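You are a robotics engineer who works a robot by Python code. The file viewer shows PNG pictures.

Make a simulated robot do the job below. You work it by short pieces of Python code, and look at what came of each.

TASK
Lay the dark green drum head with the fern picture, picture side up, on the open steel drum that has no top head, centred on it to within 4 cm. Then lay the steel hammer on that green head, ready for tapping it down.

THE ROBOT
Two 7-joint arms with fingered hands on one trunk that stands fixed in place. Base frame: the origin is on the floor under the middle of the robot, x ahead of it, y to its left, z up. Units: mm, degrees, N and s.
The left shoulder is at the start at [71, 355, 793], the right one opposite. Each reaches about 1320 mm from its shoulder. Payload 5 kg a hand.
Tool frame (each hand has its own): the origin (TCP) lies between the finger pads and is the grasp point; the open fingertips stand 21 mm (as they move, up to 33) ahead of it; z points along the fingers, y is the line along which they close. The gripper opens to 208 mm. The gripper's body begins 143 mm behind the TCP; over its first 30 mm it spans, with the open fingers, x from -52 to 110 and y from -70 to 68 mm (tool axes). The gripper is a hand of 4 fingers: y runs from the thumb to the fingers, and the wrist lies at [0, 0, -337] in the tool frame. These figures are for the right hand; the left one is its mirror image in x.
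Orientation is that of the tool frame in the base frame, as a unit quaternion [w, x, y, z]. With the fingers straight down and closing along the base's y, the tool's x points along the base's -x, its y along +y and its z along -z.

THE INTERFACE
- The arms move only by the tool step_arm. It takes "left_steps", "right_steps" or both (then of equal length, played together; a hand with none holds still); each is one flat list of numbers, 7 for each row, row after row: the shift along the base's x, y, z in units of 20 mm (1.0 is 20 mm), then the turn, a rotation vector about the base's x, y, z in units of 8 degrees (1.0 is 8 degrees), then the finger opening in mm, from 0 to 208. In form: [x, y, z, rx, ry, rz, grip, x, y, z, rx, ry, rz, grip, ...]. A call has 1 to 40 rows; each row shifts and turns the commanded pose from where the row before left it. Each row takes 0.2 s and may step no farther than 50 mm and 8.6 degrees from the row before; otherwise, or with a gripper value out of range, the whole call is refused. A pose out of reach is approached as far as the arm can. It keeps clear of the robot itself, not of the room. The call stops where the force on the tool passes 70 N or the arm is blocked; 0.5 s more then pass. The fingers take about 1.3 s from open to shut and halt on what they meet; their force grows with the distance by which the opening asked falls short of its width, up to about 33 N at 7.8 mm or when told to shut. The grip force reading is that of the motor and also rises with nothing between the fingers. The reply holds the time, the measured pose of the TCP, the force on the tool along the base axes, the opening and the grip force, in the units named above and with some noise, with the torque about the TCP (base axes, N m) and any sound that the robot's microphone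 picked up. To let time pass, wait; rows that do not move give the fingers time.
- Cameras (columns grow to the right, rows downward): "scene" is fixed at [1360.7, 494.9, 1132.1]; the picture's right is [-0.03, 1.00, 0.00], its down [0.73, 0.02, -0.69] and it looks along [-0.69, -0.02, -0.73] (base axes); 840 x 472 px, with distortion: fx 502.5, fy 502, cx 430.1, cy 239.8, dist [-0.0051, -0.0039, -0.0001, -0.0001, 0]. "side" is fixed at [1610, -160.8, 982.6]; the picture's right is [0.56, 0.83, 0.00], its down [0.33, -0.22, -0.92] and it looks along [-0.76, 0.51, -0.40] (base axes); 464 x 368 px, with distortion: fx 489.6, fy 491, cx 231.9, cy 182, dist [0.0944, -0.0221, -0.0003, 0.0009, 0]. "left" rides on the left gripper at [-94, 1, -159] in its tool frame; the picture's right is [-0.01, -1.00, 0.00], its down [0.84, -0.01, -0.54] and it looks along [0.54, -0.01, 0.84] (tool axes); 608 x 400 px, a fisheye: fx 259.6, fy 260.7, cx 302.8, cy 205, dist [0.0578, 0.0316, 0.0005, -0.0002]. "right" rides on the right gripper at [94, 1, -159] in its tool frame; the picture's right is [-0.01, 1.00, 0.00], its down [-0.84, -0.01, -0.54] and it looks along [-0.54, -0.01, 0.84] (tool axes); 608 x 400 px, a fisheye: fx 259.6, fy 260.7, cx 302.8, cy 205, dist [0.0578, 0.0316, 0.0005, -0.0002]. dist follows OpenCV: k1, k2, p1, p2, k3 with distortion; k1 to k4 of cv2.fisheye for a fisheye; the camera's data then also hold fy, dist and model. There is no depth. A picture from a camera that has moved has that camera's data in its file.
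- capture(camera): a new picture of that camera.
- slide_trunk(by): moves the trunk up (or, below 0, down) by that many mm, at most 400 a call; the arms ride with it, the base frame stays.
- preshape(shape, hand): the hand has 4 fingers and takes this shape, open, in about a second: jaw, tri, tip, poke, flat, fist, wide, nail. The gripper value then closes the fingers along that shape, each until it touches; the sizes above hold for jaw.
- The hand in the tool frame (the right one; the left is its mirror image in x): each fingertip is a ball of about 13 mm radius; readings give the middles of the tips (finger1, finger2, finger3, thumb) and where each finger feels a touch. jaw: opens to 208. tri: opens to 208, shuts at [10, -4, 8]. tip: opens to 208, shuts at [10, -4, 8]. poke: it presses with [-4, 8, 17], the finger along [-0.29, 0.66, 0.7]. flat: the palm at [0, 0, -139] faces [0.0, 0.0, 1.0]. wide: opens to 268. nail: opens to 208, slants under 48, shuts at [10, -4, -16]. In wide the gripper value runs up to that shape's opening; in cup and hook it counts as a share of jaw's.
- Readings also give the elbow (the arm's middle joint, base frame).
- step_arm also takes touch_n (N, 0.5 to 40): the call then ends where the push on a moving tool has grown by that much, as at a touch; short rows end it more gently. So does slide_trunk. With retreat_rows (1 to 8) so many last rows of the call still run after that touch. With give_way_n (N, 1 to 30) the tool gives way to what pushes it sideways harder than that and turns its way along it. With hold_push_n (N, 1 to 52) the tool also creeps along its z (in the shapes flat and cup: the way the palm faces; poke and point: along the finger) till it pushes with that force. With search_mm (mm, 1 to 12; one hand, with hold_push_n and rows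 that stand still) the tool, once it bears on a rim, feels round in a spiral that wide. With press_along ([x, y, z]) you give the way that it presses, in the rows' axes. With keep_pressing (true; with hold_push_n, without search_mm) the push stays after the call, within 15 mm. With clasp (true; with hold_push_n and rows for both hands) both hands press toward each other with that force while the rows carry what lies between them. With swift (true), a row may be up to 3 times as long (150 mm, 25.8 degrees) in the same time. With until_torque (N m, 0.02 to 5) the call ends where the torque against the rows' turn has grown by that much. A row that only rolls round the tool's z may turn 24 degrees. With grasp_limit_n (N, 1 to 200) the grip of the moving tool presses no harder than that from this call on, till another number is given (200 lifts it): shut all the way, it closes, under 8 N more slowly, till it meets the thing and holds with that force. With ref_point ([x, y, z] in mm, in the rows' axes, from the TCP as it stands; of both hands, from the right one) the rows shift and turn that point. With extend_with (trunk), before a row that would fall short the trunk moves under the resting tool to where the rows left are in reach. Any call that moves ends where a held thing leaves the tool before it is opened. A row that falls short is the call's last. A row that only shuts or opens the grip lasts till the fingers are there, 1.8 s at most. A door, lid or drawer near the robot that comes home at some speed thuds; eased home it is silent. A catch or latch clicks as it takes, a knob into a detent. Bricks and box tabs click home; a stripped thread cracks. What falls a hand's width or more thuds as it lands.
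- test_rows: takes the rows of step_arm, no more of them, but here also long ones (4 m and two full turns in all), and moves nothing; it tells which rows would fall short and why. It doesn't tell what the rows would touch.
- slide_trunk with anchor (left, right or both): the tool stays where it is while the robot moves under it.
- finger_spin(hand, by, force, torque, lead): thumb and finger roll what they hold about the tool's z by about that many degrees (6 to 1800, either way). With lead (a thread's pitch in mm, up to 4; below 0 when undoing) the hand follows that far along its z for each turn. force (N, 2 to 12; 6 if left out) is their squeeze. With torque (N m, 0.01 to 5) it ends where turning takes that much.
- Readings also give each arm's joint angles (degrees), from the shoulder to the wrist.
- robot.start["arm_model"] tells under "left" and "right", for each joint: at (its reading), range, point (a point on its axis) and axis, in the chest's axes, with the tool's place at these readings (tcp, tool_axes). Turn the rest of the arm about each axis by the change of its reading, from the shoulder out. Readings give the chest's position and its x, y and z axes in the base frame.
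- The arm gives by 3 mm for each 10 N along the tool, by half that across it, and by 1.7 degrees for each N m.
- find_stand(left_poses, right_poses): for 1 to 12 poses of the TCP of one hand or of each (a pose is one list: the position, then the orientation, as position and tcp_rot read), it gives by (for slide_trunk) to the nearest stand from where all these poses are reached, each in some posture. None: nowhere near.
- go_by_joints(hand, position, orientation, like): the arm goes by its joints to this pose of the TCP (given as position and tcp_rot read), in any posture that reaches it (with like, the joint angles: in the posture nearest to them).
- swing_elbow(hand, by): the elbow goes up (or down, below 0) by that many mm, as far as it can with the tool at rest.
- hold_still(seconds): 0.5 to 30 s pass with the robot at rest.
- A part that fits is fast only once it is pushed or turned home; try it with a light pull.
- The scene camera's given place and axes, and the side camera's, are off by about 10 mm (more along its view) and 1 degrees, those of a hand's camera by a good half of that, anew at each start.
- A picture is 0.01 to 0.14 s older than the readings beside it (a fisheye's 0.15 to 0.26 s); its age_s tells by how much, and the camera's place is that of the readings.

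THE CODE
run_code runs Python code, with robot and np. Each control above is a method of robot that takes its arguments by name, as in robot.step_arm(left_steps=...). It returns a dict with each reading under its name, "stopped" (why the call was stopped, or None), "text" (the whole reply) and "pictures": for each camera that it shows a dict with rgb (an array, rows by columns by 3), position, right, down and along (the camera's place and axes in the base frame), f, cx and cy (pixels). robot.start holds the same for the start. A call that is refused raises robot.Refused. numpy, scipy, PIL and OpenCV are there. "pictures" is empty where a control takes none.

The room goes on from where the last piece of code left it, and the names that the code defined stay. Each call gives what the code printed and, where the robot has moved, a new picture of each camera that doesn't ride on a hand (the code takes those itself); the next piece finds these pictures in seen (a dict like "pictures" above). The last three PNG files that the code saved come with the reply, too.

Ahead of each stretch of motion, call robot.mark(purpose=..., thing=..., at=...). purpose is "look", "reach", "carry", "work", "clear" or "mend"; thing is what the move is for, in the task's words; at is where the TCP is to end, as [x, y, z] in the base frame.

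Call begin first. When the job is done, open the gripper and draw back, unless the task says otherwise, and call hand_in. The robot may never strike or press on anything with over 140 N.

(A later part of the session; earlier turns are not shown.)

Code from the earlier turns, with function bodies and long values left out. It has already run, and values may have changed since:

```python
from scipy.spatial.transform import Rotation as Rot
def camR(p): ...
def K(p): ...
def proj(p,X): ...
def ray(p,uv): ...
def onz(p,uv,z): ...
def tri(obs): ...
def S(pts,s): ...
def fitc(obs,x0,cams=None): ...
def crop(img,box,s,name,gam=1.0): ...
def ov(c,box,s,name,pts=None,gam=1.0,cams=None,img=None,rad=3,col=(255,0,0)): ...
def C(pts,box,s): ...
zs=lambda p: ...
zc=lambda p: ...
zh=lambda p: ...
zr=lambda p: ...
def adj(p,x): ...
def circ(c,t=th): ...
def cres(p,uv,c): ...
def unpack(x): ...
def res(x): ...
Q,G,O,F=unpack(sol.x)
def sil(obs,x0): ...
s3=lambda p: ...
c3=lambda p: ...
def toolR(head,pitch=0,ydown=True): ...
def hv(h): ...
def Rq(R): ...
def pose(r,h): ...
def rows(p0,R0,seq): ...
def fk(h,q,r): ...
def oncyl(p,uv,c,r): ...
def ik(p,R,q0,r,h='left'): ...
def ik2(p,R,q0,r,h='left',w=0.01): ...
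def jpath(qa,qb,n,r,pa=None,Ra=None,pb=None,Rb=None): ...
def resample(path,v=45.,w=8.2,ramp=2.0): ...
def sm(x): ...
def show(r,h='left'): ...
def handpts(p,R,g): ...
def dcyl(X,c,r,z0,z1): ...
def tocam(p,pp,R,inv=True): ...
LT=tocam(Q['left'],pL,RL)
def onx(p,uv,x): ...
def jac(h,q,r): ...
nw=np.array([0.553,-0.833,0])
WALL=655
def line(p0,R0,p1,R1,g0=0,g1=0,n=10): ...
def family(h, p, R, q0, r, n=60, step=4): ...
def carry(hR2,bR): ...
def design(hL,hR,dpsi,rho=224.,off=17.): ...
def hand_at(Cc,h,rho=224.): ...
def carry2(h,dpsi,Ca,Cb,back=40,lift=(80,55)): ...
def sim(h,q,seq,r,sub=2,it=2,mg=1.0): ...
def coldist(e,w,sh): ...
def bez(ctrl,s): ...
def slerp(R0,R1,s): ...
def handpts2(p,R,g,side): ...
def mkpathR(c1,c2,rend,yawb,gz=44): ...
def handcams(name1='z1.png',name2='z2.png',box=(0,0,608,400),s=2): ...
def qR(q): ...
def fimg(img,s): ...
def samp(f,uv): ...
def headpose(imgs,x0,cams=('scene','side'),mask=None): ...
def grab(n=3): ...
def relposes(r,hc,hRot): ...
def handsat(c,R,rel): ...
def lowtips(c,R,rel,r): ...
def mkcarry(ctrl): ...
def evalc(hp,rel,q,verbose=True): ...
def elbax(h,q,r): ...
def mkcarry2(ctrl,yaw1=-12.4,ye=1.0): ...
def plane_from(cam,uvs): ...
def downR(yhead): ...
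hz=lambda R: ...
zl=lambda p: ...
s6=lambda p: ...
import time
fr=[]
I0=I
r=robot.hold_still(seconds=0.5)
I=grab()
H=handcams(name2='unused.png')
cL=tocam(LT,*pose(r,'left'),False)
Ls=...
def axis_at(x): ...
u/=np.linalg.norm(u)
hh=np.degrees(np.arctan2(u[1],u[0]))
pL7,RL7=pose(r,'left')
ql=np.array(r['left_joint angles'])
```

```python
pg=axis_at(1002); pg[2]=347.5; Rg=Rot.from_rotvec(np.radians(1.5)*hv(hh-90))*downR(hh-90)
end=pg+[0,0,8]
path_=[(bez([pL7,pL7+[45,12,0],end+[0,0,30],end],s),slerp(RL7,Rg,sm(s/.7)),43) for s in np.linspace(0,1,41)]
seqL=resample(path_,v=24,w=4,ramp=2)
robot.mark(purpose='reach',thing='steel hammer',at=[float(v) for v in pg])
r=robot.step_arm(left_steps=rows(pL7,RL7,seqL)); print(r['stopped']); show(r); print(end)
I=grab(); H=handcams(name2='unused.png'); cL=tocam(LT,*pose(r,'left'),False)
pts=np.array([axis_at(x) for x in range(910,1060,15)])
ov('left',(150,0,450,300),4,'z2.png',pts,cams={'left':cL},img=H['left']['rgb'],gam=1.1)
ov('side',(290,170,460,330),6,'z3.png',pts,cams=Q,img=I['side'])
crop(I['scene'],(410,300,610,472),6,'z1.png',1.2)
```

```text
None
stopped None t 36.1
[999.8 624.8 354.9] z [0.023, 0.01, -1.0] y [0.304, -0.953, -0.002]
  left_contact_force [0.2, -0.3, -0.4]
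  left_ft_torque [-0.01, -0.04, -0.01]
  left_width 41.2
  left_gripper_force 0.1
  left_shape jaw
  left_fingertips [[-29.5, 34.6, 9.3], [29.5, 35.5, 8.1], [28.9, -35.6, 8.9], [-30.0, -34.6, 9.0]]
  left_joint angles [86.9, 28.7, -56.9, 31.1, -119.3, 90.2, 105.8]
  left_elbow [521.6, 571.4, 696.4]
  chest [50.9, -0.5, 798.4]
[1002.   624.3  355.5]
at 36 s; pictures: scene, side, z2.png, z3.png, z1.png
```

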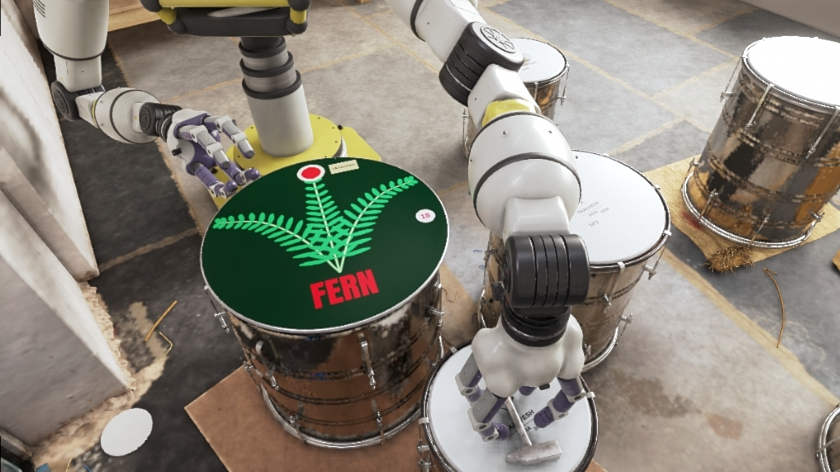

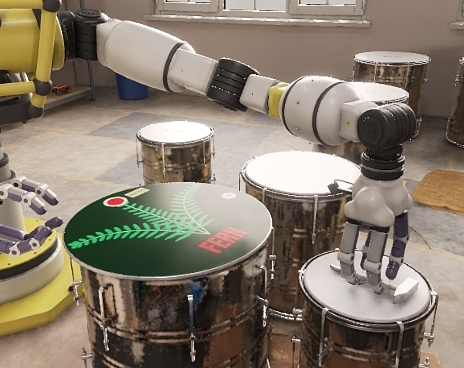

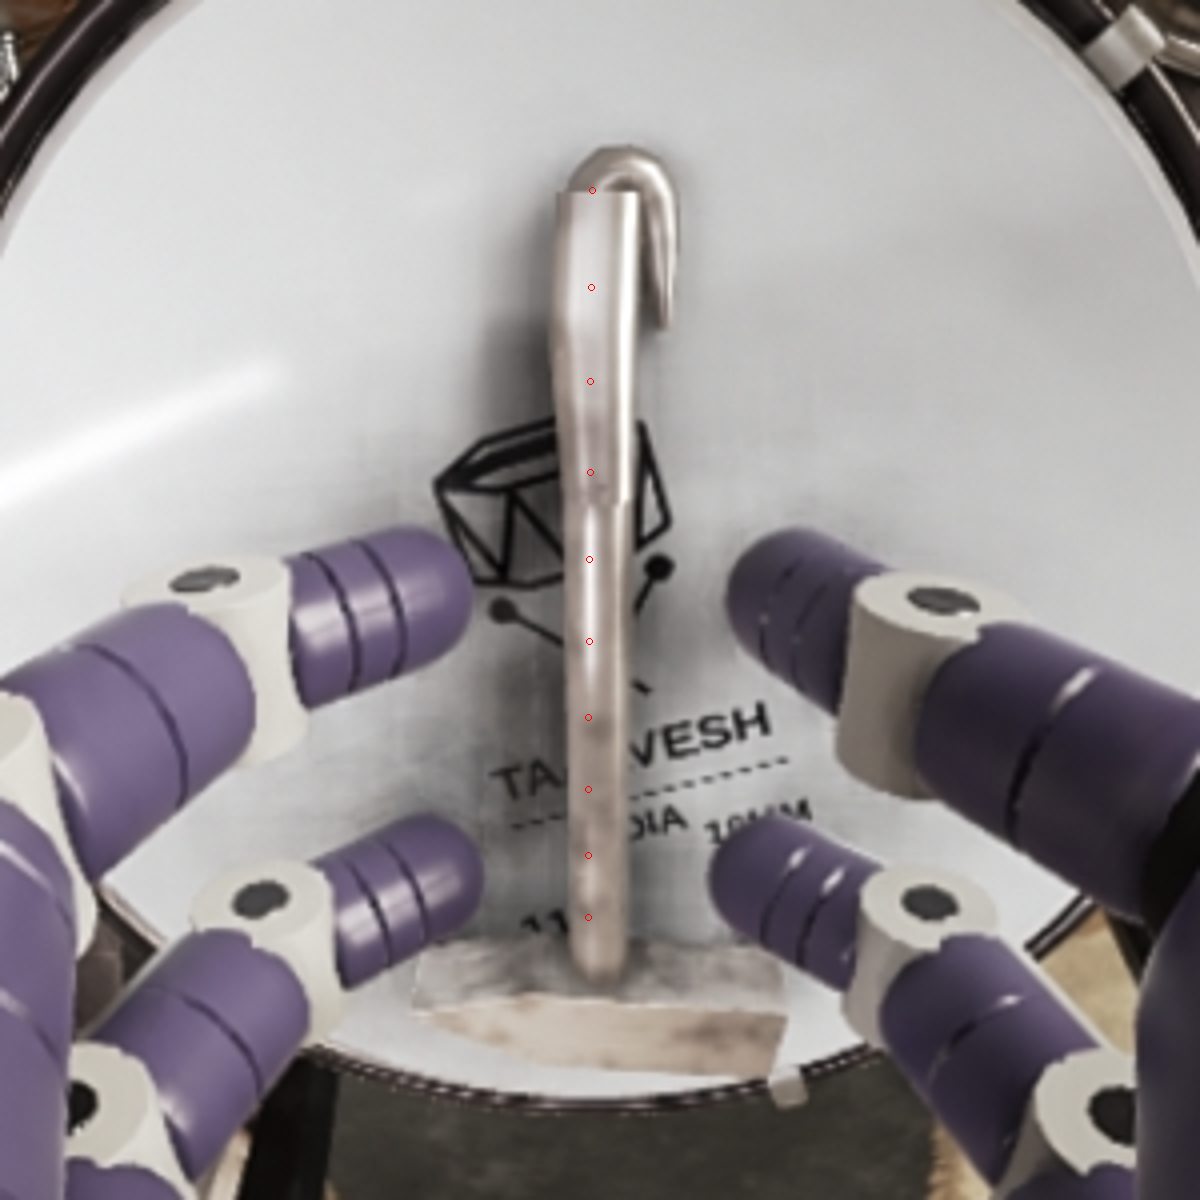

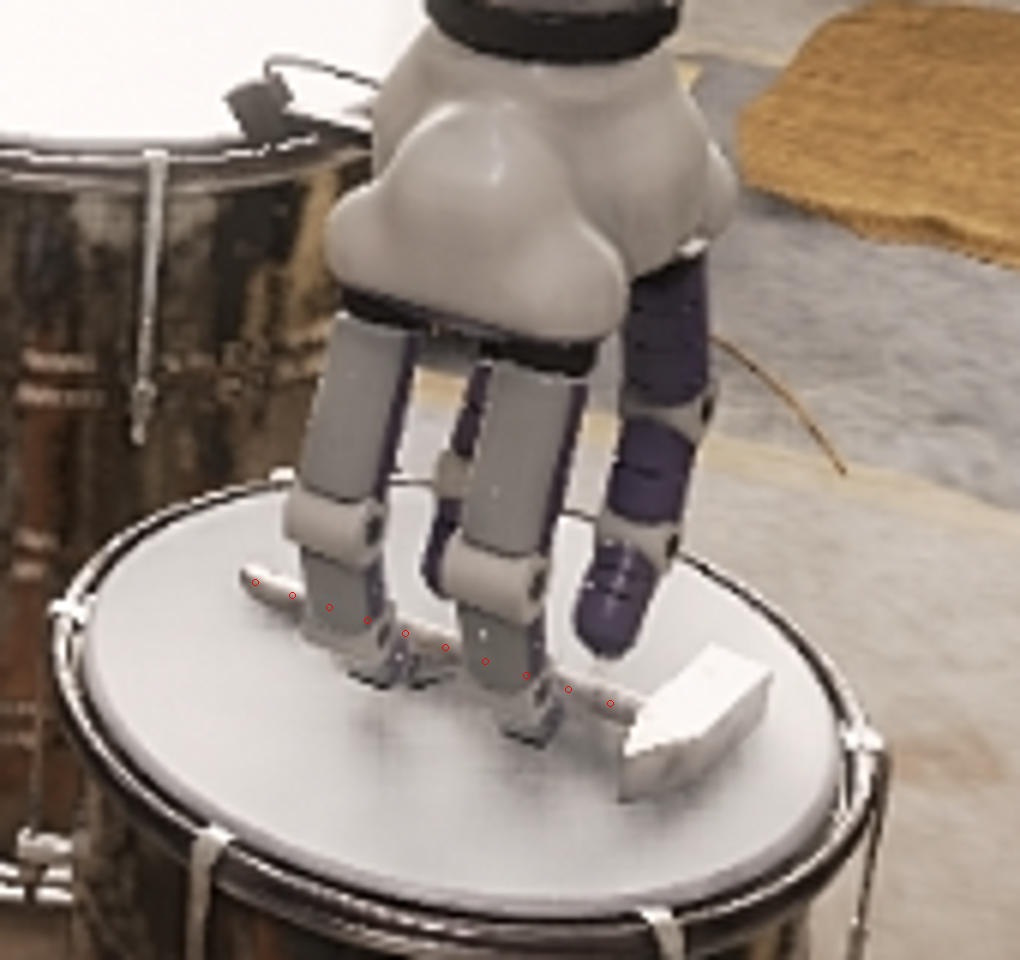

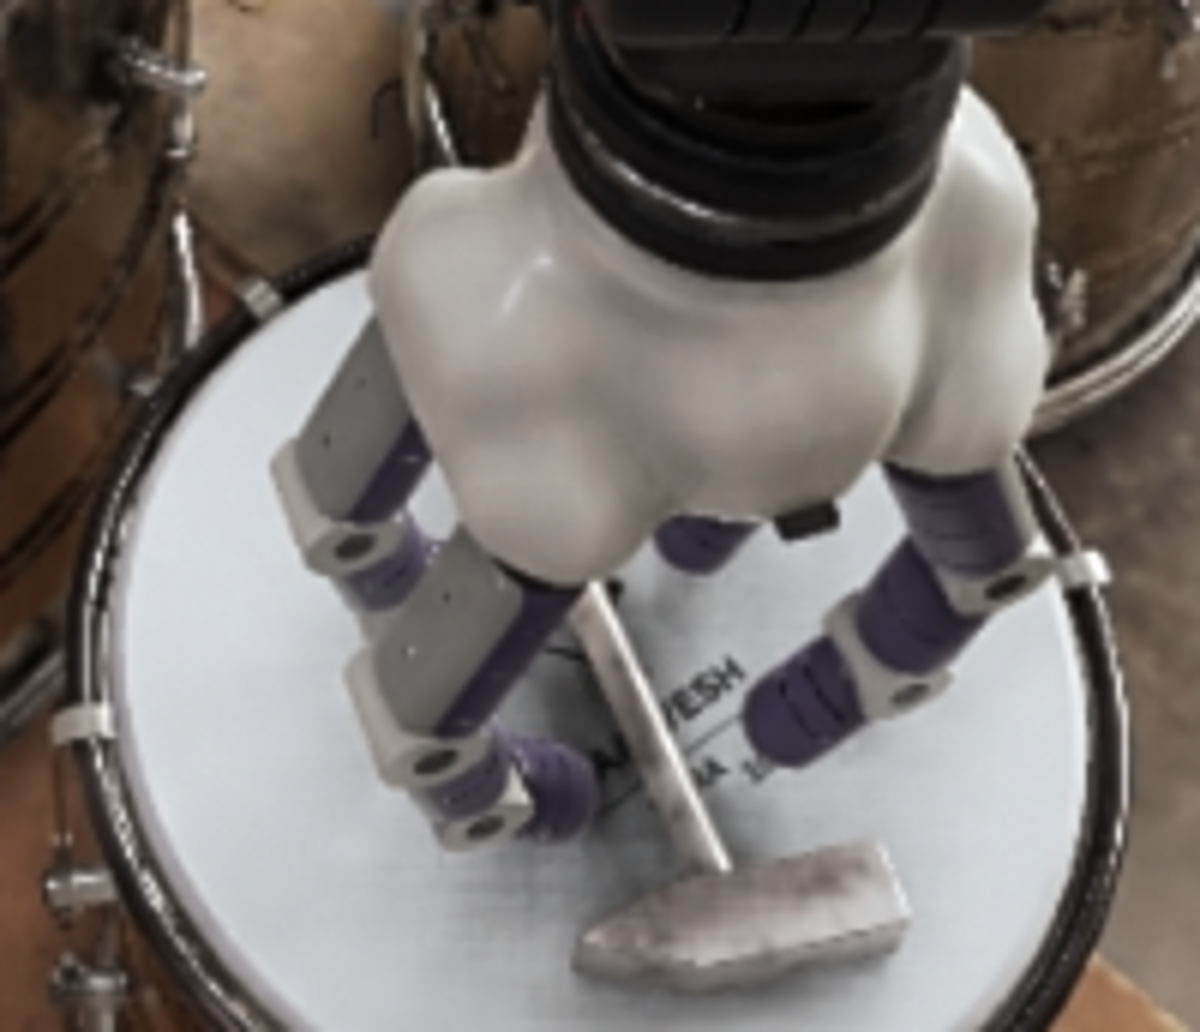

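```python
robot.mark(purpose='reach',thing='steel hammer',at=[float(v) for v in pg])
stp=sum([[0.4/20,0.1/20,-d/20,0,0,0,43] for d in (4,3,2,1.5,1)],[])
r=robot.step_arm(left_steps=stp,touch_n=2); print(r['stopped']); show(r)
r=robot.step_arm(left_steps=[0,0,0,0,0,0,0]); print(r['stopped']); show(r)
I=grab(); H=handcams(name2='unused.png')
crop(H['left']['rgb'],(150,0,450,300),4,'z2.png',1.1); crop(I['side'],(290,170,460,330),6,'z3.png',1.1); crop(I['scene'],(410,300,610,472),6,'z1.png',1.2)
```

```text
stopped in row 3 (left hand): the force on the tool changed by as much as was asked; the commanded pose now lies on the row's line, as far along as the tool got
stopped stopped in row 3 (left hand): the force on the tool changed by as much as was asked; the commanded pose now lies on the row's line, as far along as the tool got t 37.2
[999.8 624.9 351. ] z [0.023, 0.008, -1.0] y [0.304, -0.953, -0.0]
  left_contact_force [0.8, -0.9, 0.7]
  left_ft_torque [-0.02, -0.02, -0.01]
  left_width 41.7
  left_gripper_force 0.0
  left_shape jaw
  left_fingertips [[-29.5, 34.6, 9.3], [29.5, 35.5, 8.1], [28.9, -35.6, 8.9], [-30.0, -34.6, 9.0]]
  left_touch [[-36.5, 33.2, 24.4], None, None, None]
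  left_joint angles [86.8, 28.6, -56.9, 30.8, -119.3, 89.9, 105.6]
  left_elbow [520.7, 571.6, 693.1]
  chest [50.9, -0.5, 798.3]
None
stopped None t 38.4
[999.7 625.5 350.6] z [0.023, 0.01, -1.0] y [0.304, -0.953, -0.002]
  left_contact_force [-0.7, 1.2, 1.9]
  left_mean force [0.1, 0.04, 0.36]
  left_ft_torque [0.01, 0.02, 0.04]
  left_width 4.6
  left_gripper_force 0.1
  left_shape jaw
  left_fingertips [[-28.8, 19.7, 9.0], [29.2, 17.8, 8.8], [29.0, -15.1, 8.5], [-30.8, -14.8, 8.2]]
  left_touch [[-31.7, 9.3, 15.7], [29.0, 7.6, 13.7], [29.6, -5.2, 13.2], None]
  left_joint angles [86.8, 28.6, -56.9, 30.8, -119.3, 89.9, 105.7]
  left_elbow [520.7, 571.6, 693.1]
  chest [50.9, -0.5, 798.3]
at 38 s; pictures: scene, side, z2.png, z3.png, z1.png
```

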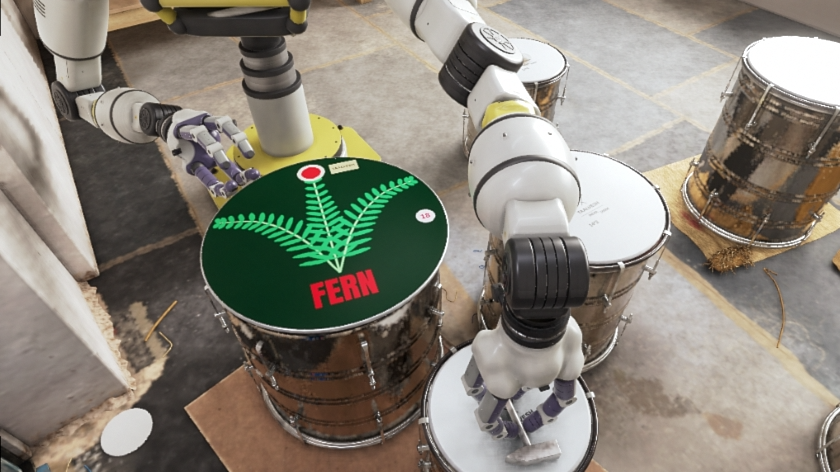

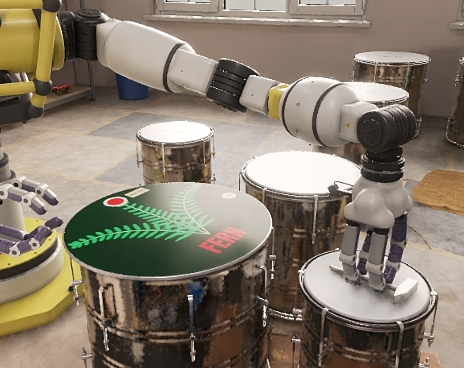

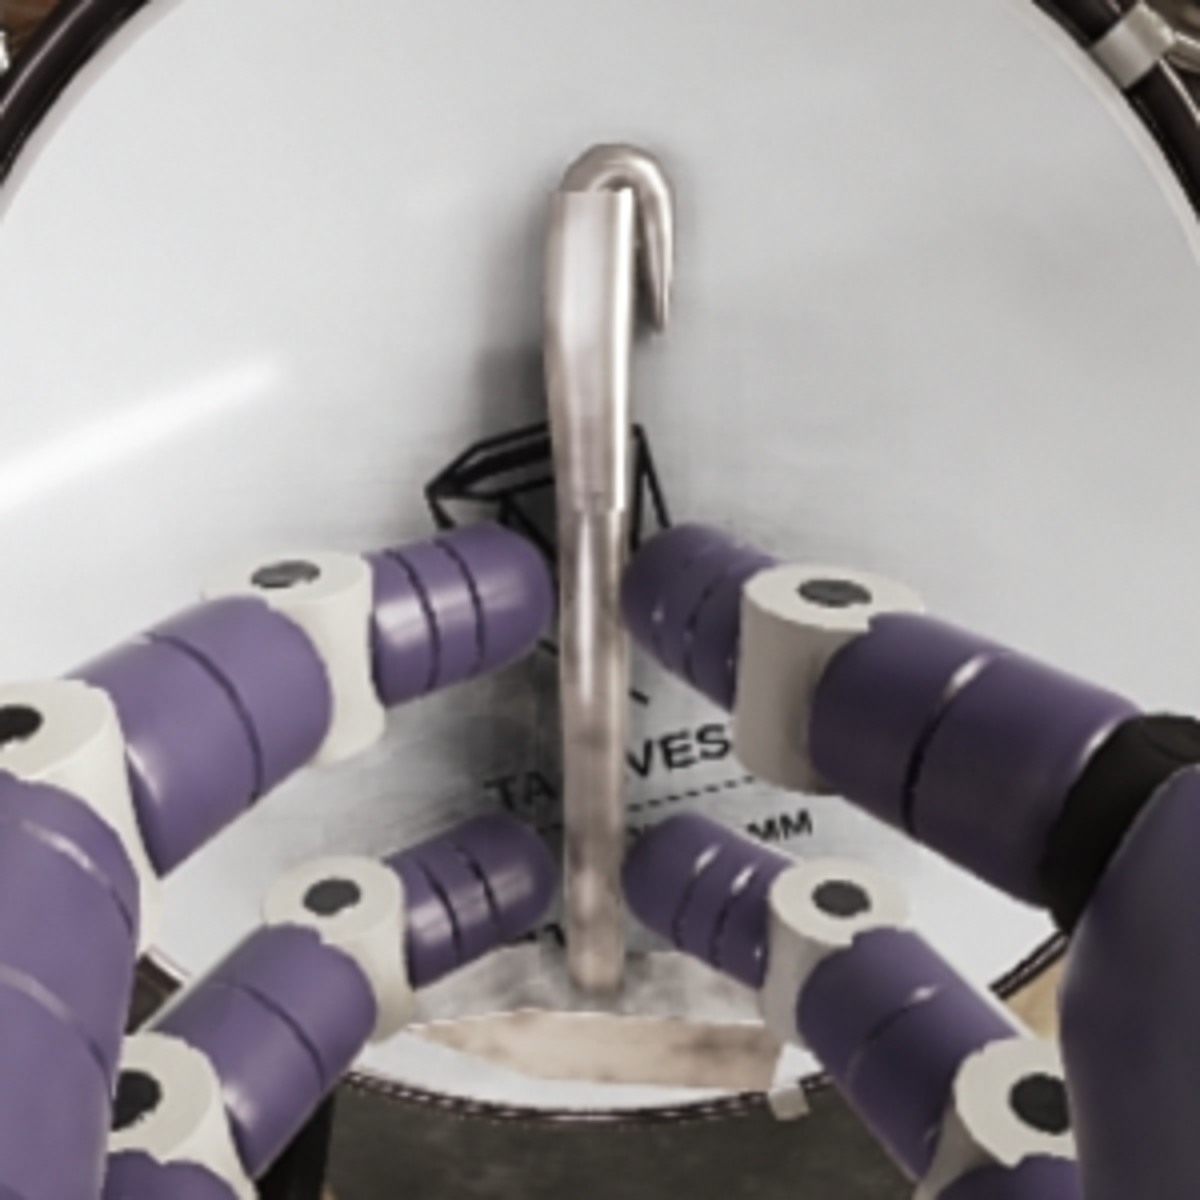

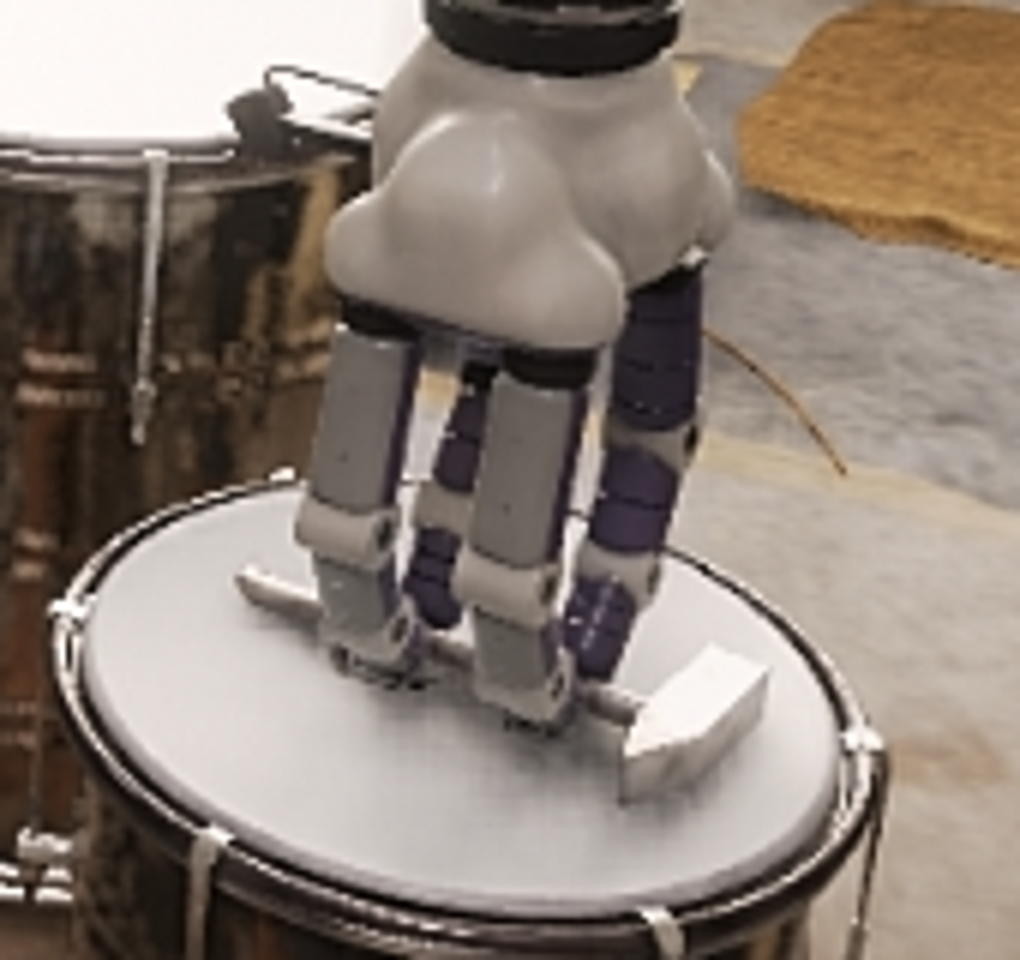

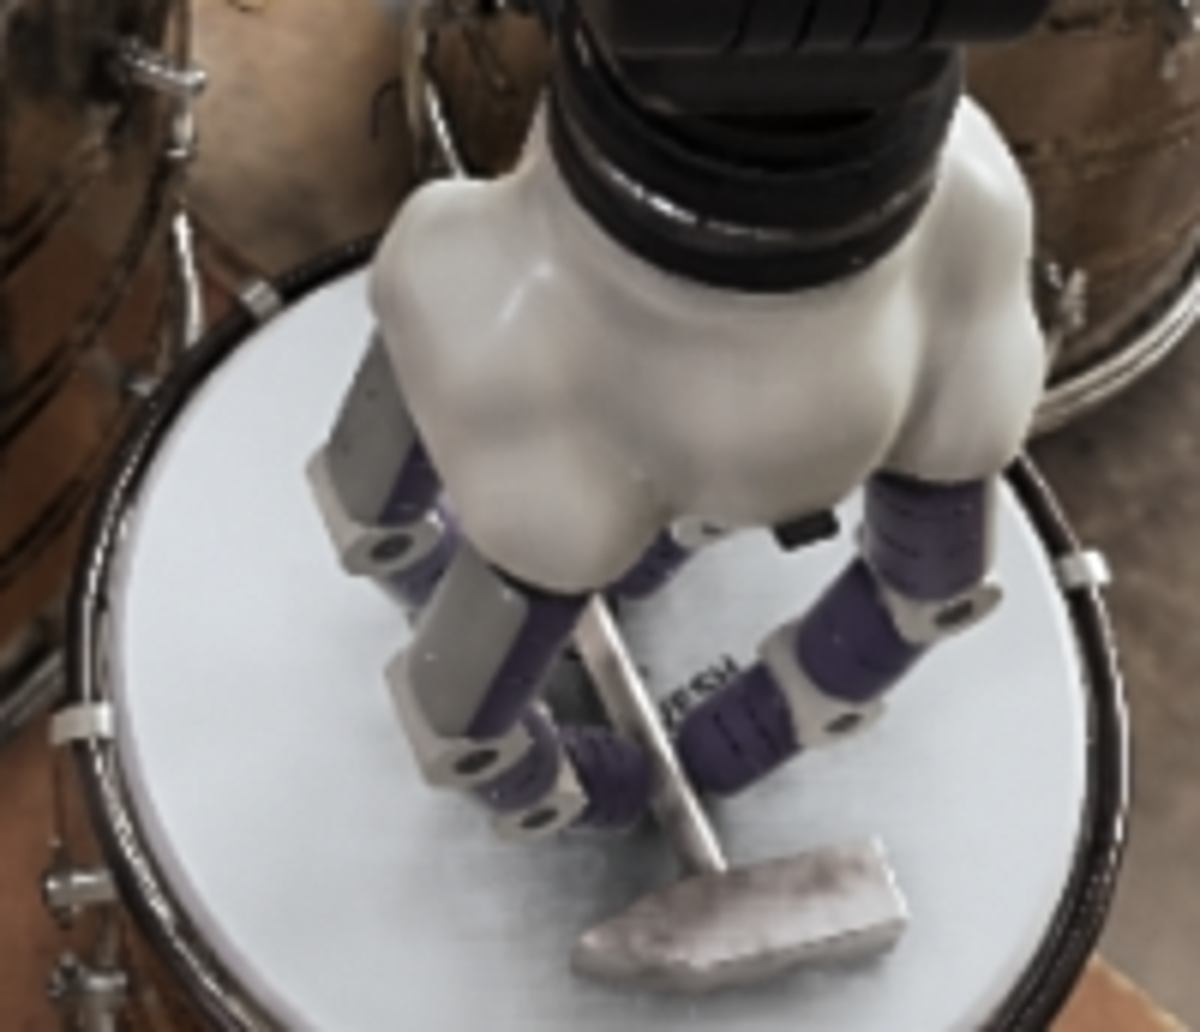

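```python
r=robot.step_arm(left_steps=[0,0,0,0,0,0,0]*2); print(r['stopped']); show(r)
I=grab(); H=handcams(name2='unused.png')
crop(H['left']['rgb'],(150,0,450,300),4,'z2.png',1.1); crop(I['side'],(320,230,440,320),10,'z3.png',1.1); crop(I['scene'],(470,380,590,472),10,'z1.png',1.0)
```

```text
None
stopped None t 39.1
[1000.5  624.9  351.6] z [0.022, 0.012, -1.0] y [0.306, -0.952, -0.004]
  left_contact_force [-1.3, 0.7, 1.4]
  left_mean force [-0.49, 0.54, 1.35]
  left_ft_torque [0.01, 0.05, 0.02]
  left_width 3.6
  left_gripper_force 5.0
  left_shape jaw
  left_fingertips [[-29.1, 16.8, 8.3], [28.7, 15.9, 7.5], [29.0, -13.8, 8.6], [-30.3, -12.6, 7.9]]
  left_touch [[-29.7, 6.5, 13.2], [28.3, 5.8, 12.3], [30.1, -5.4, 12.9], [-28.6, -4.2, 14.3]]
  left_joint angles [86.8, 28.6, -56.9, 30.8, -119.3, 90.0, 105.7]
  left_elbow [520.7, 571.6, 693.1]
  chest [50.8, -0.5, 798.4]
at 39 s; pictures: scene, side, z2.png, z3.png, z1.png
```

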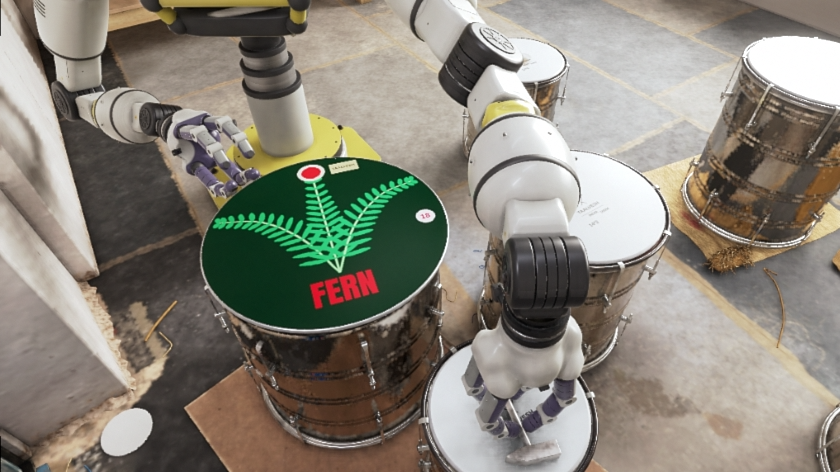

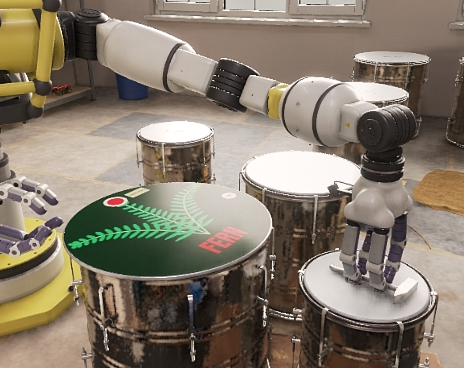

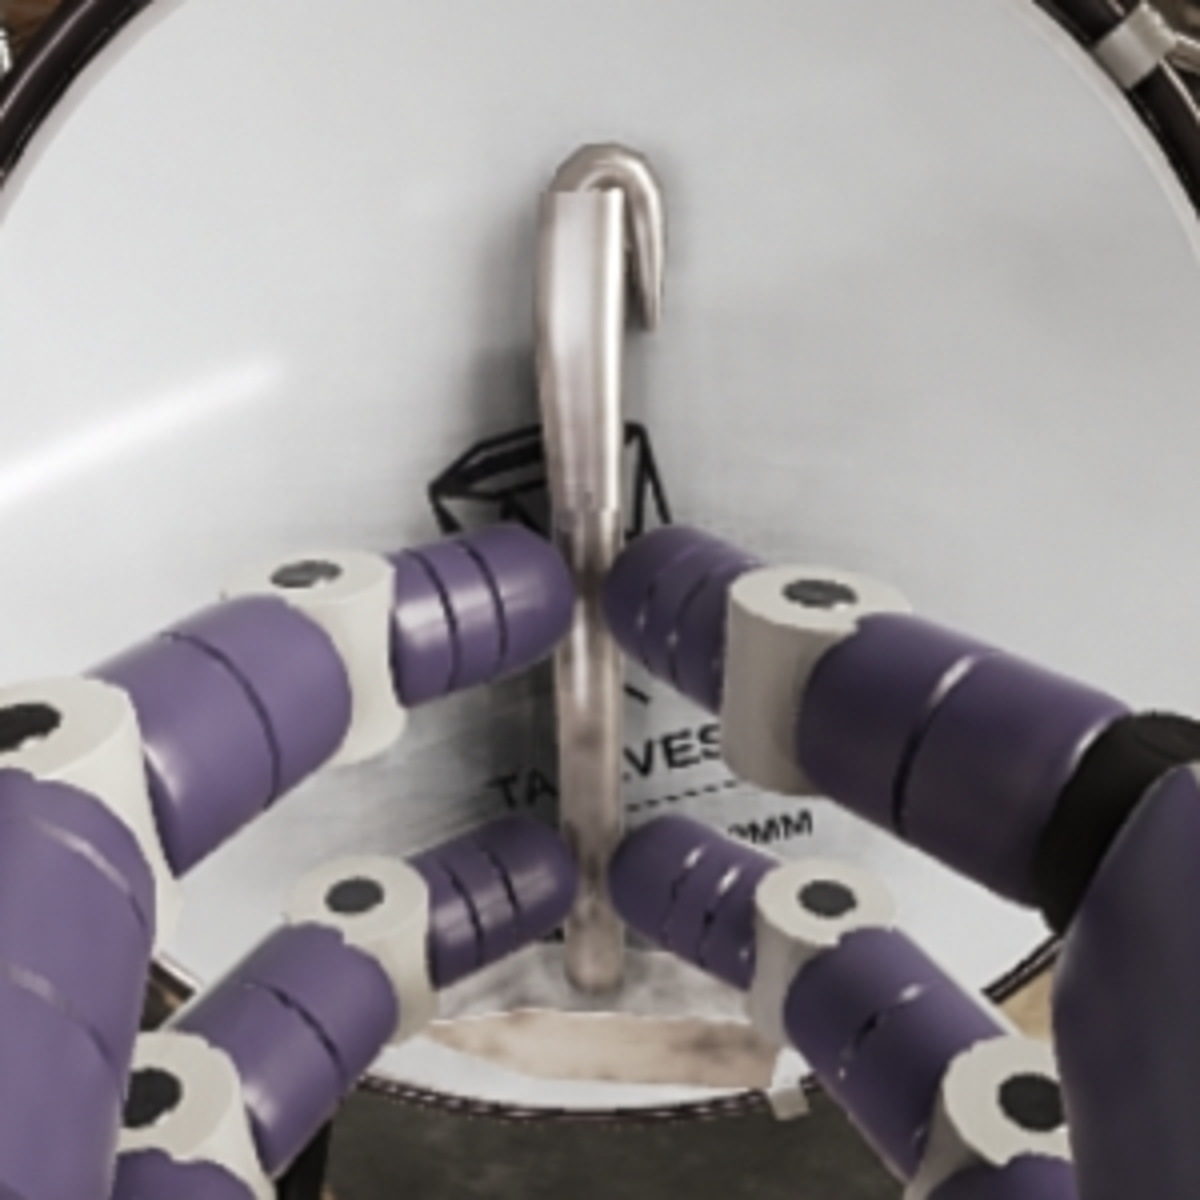

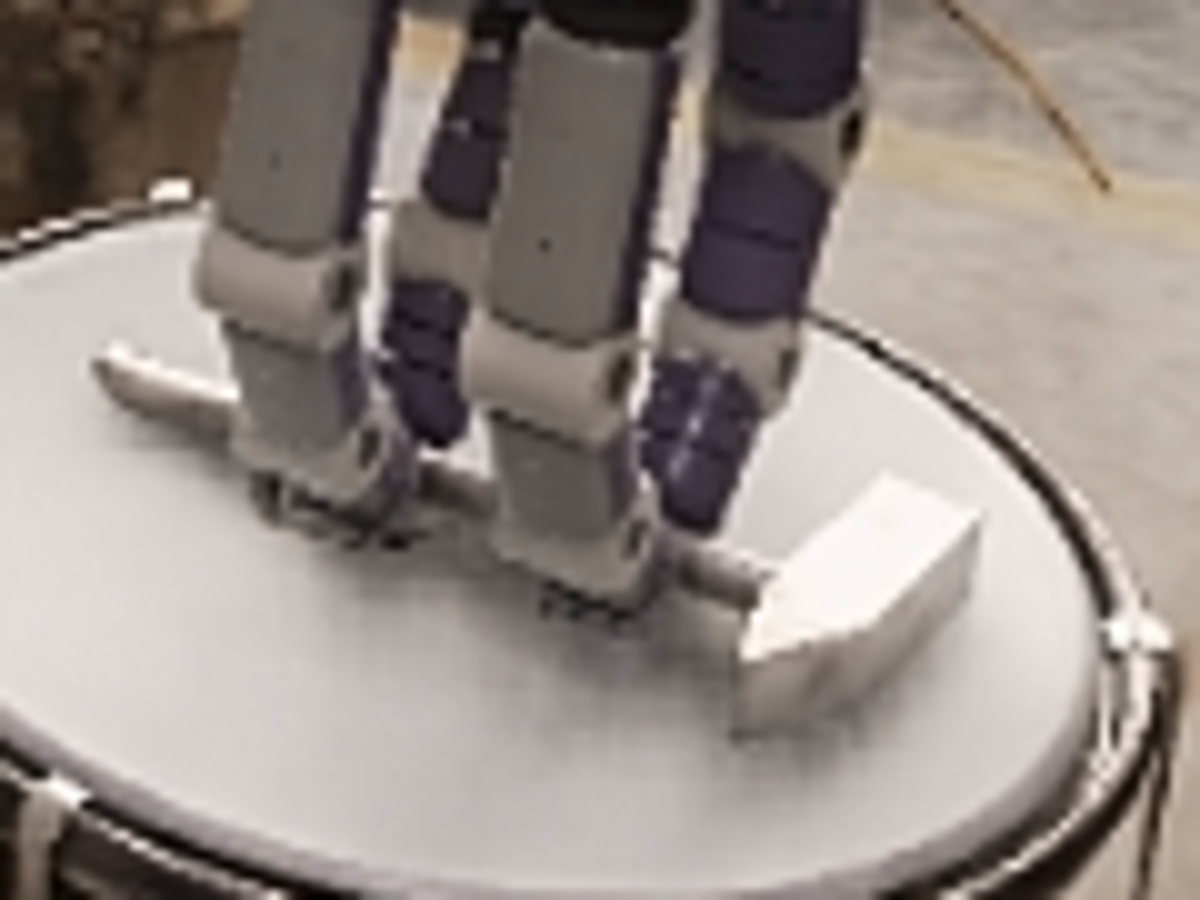

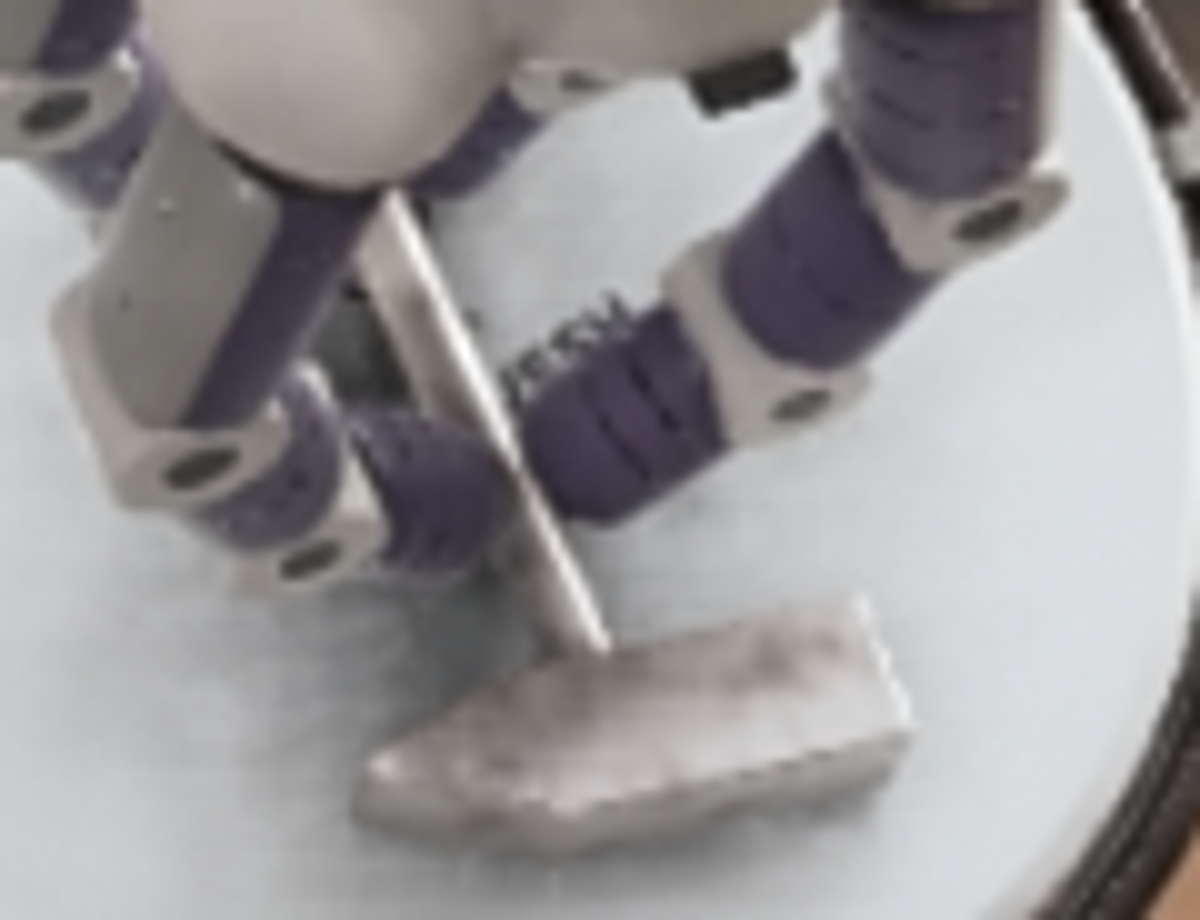

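```python
r=robot.hold_still(seconds=0.6); show(r)
```

```text
stopped None t 39.7
[1000.5  624.9  351.6] z [0.025, 0.01, -1.0] y [0.304, -0.953, -0.002]
  left_contact_force [-1.0, 0.8, 2.4]
  left_mean force [-0.52, 0.97, 2.36]
  left_ft_torque [0.0, 0.03, 0.04]
  left_width 3.1
  left_gripper_force 5.2
  left_shape jaw
  left_fingertips [[-29.1, 16.8, 8.3], [28.7, 15.9, 7.5], [29.0, -13.8, 8.6], [-30.3, -12.6, 7.9]]
  left_touch [[-30.3, 7.1, 12.9], [28.9, 6.4, 13.5], [29.6, -5.9, 13.4], [-28.9, -3.1, 14.3]]
  left_joint angles [86.8, 28.6, -56.9, 30.8, -119.3, 90.0, 105.7]
  left_elbow [520.7, 571.6, 693.1]
  chest [50.8, -0.5, 798.4]
at 40 s; pictures: scene, side
```

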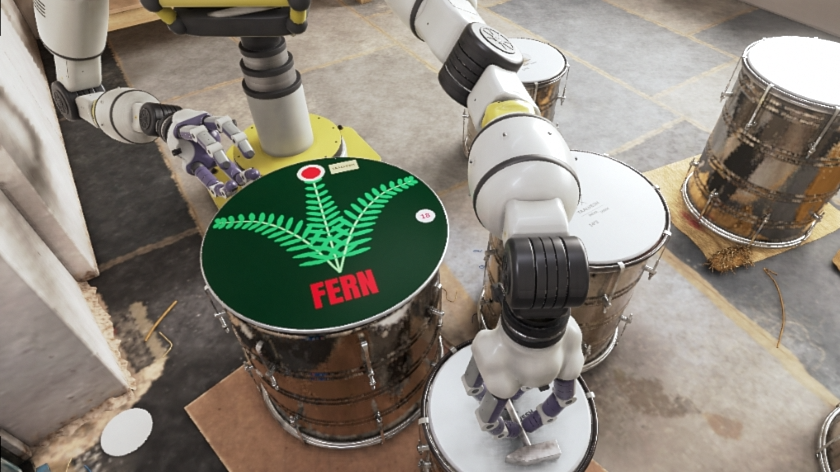

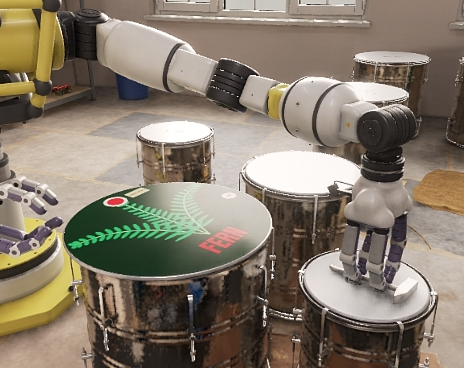

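```python
H=handcams(name2='unused.png'); I=grab(); pL8,RL8=pose(r,'left'); cL=tocam(LT,pL8,RL8,False); ql=np.array(r['left_joint angles'])
top=onz(Q['scene'],C([(862,595),(912,728),(575,815),(368,772),(530,675),(610,655)],(470,380),10),351); print(top)
top2=onz(Q['side'],C([(885,472),(982,513),(745,657)],(320,230),10),351); print(top2)
ax=(top[0]-top[4]); print('head long axis',np.degrees(np.arctan2(ax[1],ax[0])))
hcen=np.array([1068,646,351.]); 
for yh in (hh,hh-180):
    Rh=downR(yh); print(yh,robot.find_stand(left_poses=[list(map(float,hcen))+list(map(float,Rq(Rh)))])['text'])
    Rm=downR(hh-90+(45 if yh==hh else -45))
    for back in (0,85):
        tgt=hcen-back*hv(hh); s0=pL8-back*hv(hh)
        sq_=[(s0,RL8,0),(s0+[0,0,35],RL8,45),((s0+tgt)/2+[0,0,40],Rm,45),(tgt+[0,0,35],Rh,45),(tgt,Rh,45)]
        print('  ',back,robot.test_rows(left_steps=rows(pL8,RL8,sq_))['text'].split('\n')[0][:300], sim('left',ql,sq_,r,sub=4)[-1][0].round())
q=np.array(r['right_joint angles']); pr,Rr=pose(r,'right')
for b in np.linspace(11.8,32,6):
    Rb=Rot.from_euler('y',b,degrees=True); ch={'chest position':np.array([0,0,548])+Rb.apply([0,0,255]),'chest axes':Rb.as_matrix().T}
    o=sim('right',q,[(pr+[0,0,ch['chest position'][2]-797.6],Rr,0)],ch,sub=3); q=o[-1][0]; print(round(b),ch['chest position'].round(),q.round(),round(WALL-o[-1][1]@nw))
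```

```text
[[1050.2  683.3  351. ]
 [1070.7  687.7  351. ]
 [1084.2  634.4  351. ]
 [1078.1  603.5  351. ]
 [1063.1  629.9  351. ]
 [1059.9  642.7  351. ]]
[[1050.7  683.5  351. ]
 [1072.1  688.   351. ]
 [1078.5  603.4  351. ]]
head long axis 103.60003814212234
17.639880364080867 by: None
   0 left hand would fall short: row 3, 4, 5 (row 3: the arm is stretched; short by 19.0 mm and 22.0 degrees; no clear posture reaches the last pose from here; it does with the tool turned by [9.0, -29.0, 0.0] degrees about the base axes; with extend_with the robot looks for a place from which the rows a [-65. 146.  15.   3. 163. -98. -15.]
   85 left hand would fall short: row 4, 5 (row 4: joint 5, 7 at its end (1 is at the shoulder); short by 10.0 mm and 15.0 degrees; another posture of the arm reaches the last pose; with extend_with the robot looks for a place from which the rows are in reach) [  93.   22.  -12.    3. -163.   85.  171.]
-162.36011963591915 by: None
   0 left hand would fall short: row 3, 4, 5 (row 3: joint 4 at its end (1 is at the shoulder); short by 19.0 mm and 23.0 degrees; no clear posture reaches the last pose from here; it does with the tool turned by [9.0, -29.0, 0.0] degrees about the base axes; with extend_with the robot looks for a place  [  96.   23. -146.    3.  150.  -81.  171.]
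   85 every row is in reach [  88.   31.  -64.   33. -113.   90.   18.]
12 [ 52.   0. 798.] [  3.  30. -48. 134. -20. -14.  27.] 152
16 [ 70.   0. 793.] [  5.  30. -48. 135. -21. -13.  26.] 153
20 [ 87.   0. 788.] [  7.  30. -48. 136. -22. -13.  25.] 155
24 [103.   0. 781.] [  8.  30. -48. 137. -23. -13.  24.] 156
28 [120.   0. 773.] [ 10.  30. -48. 138. -23. -12.  23.] 158
32 [135.   0. 764.] [ 12.  29. -48. 139. -24. -12.  22.] 160
at 40 s; pictures: scene, side, z1.png, unused.png
```

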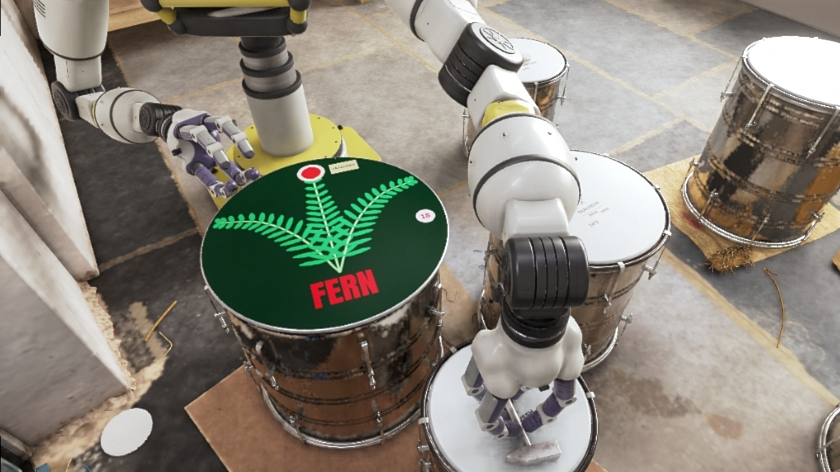

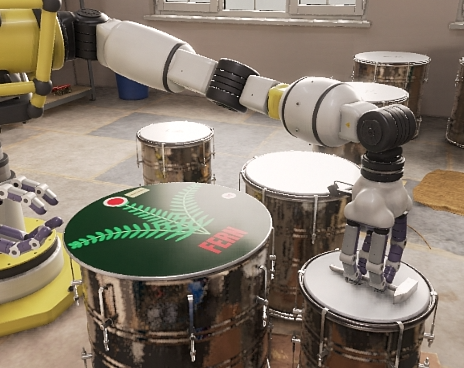

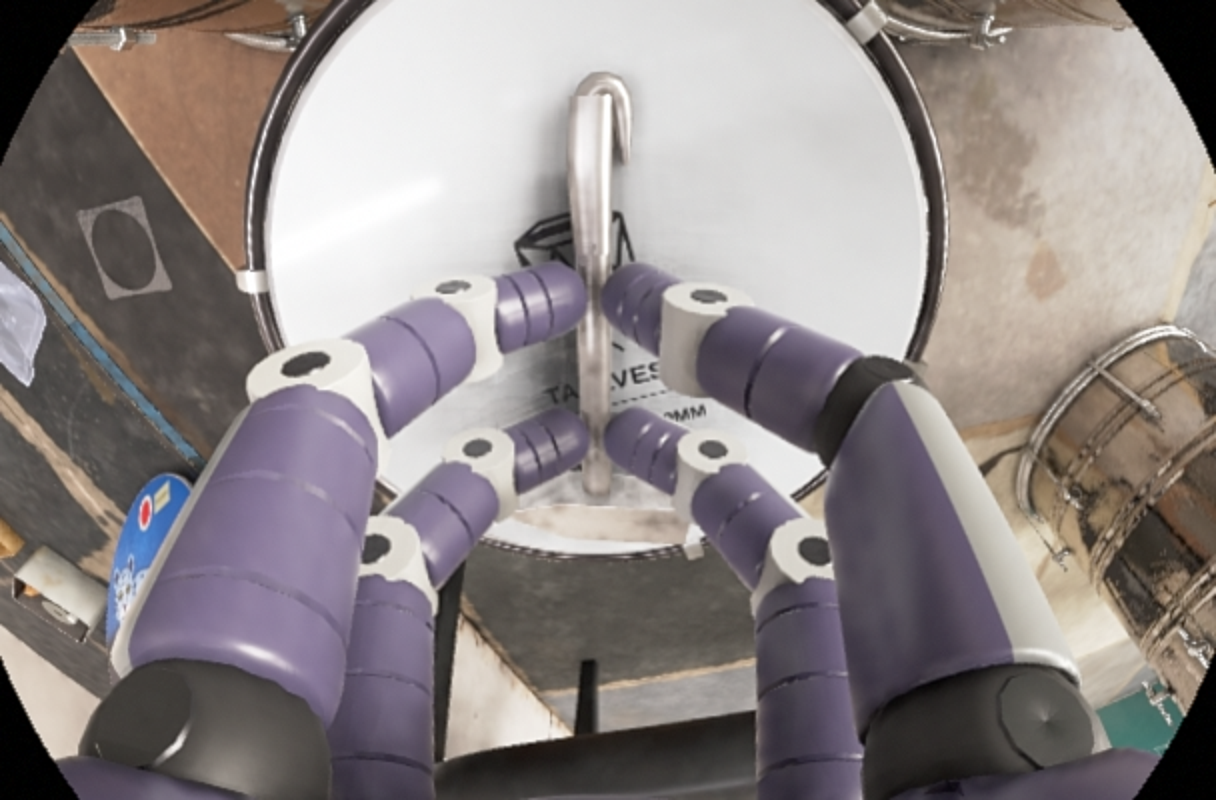

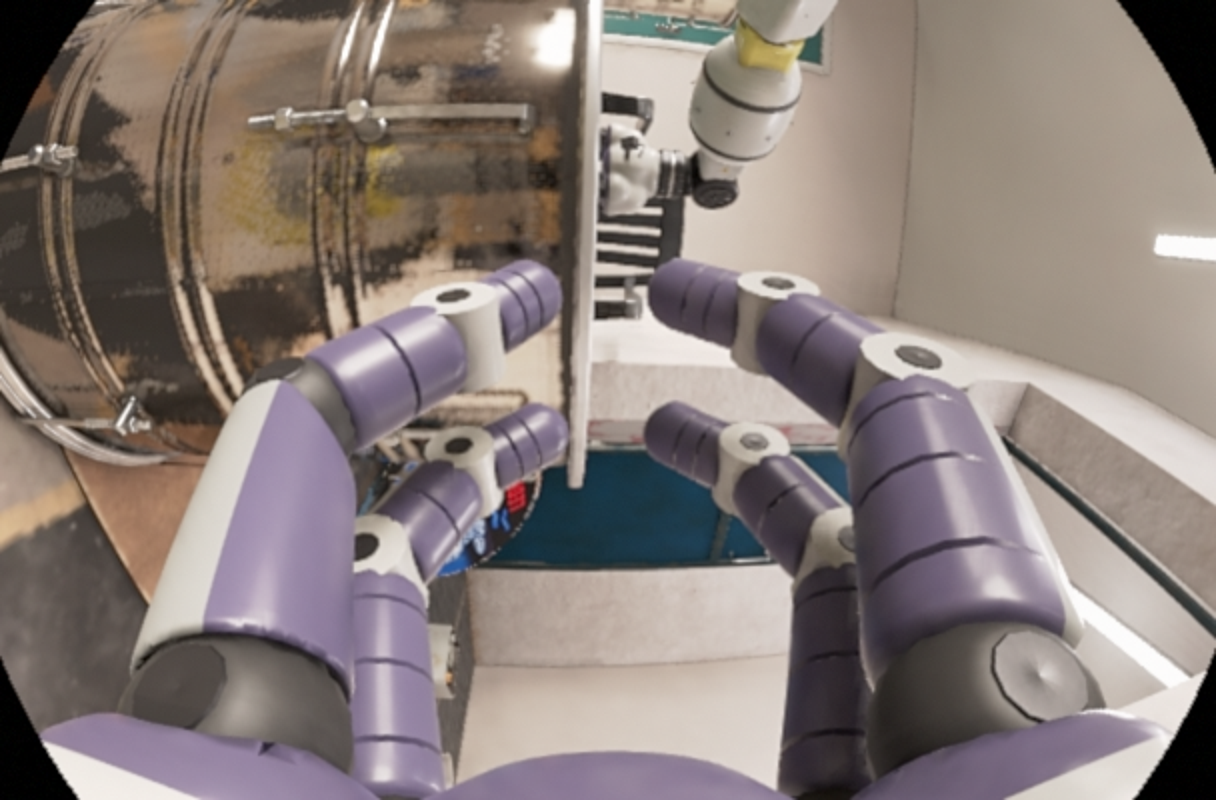

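```python
end=pL8-88*hv(hh)
seqL=resample([(pL8,RL8,0)]+line(pL8,RL8,end,RL8),v=18,ramp=2)
robot.mark(purpose='mend',thing='steel hammer',at=[float(v) for v in end])
r=robot.step_arm(left_steps=rows(pL8,RL8,seqL)); show(r); print(end)
I=grab(); H=handcams(name2='unused.png')
crop(H['left']['rgb'],(150,0,450,300),4,'z2.png',1.1); crop(I['side'],(290,210,430,320),8,'z3.png',1.1); crop(I['scene'],(430,320,590,460),8,'z1.png',1.0)
```

```text
stopped None t 41.5
[918.8 597.6 353.6] z [0.032, 0.015, -0.999] y [0.306, -0.952, -0.005]
  left_contact_force [2.6, 2.7, 6.8]
  left_ft_torque [0.01, -0.16, -0.02]
  left_width 3.0
  left_gripper_force 5.2
  left_shape jaw
  left_fingertips [[-29.4, 13.5, 7.4], [29.0, 14.1, 6.7], [29.3, -10.4, 7.9], [-29.9, -10.9, 7.1]]
  left_touch [[-29.2, 4.8, 13.9], [30.5, 5.9, 13.9], [29.2, -2.4, 15.1], [-30.9, -1.5, 13.9]]
  left_joint angles [77.0, 41.8, -54.6, 62.8, -115.9, 95.5, 121.3]
  left_elbow [443.7, 672.4, 647.7]
  chest [50.7, -0.6, 798.4]
[916.6 598.2 351.6]
at 42 s; pictures: scene, side, z2.png, z3.png, z1.png
```

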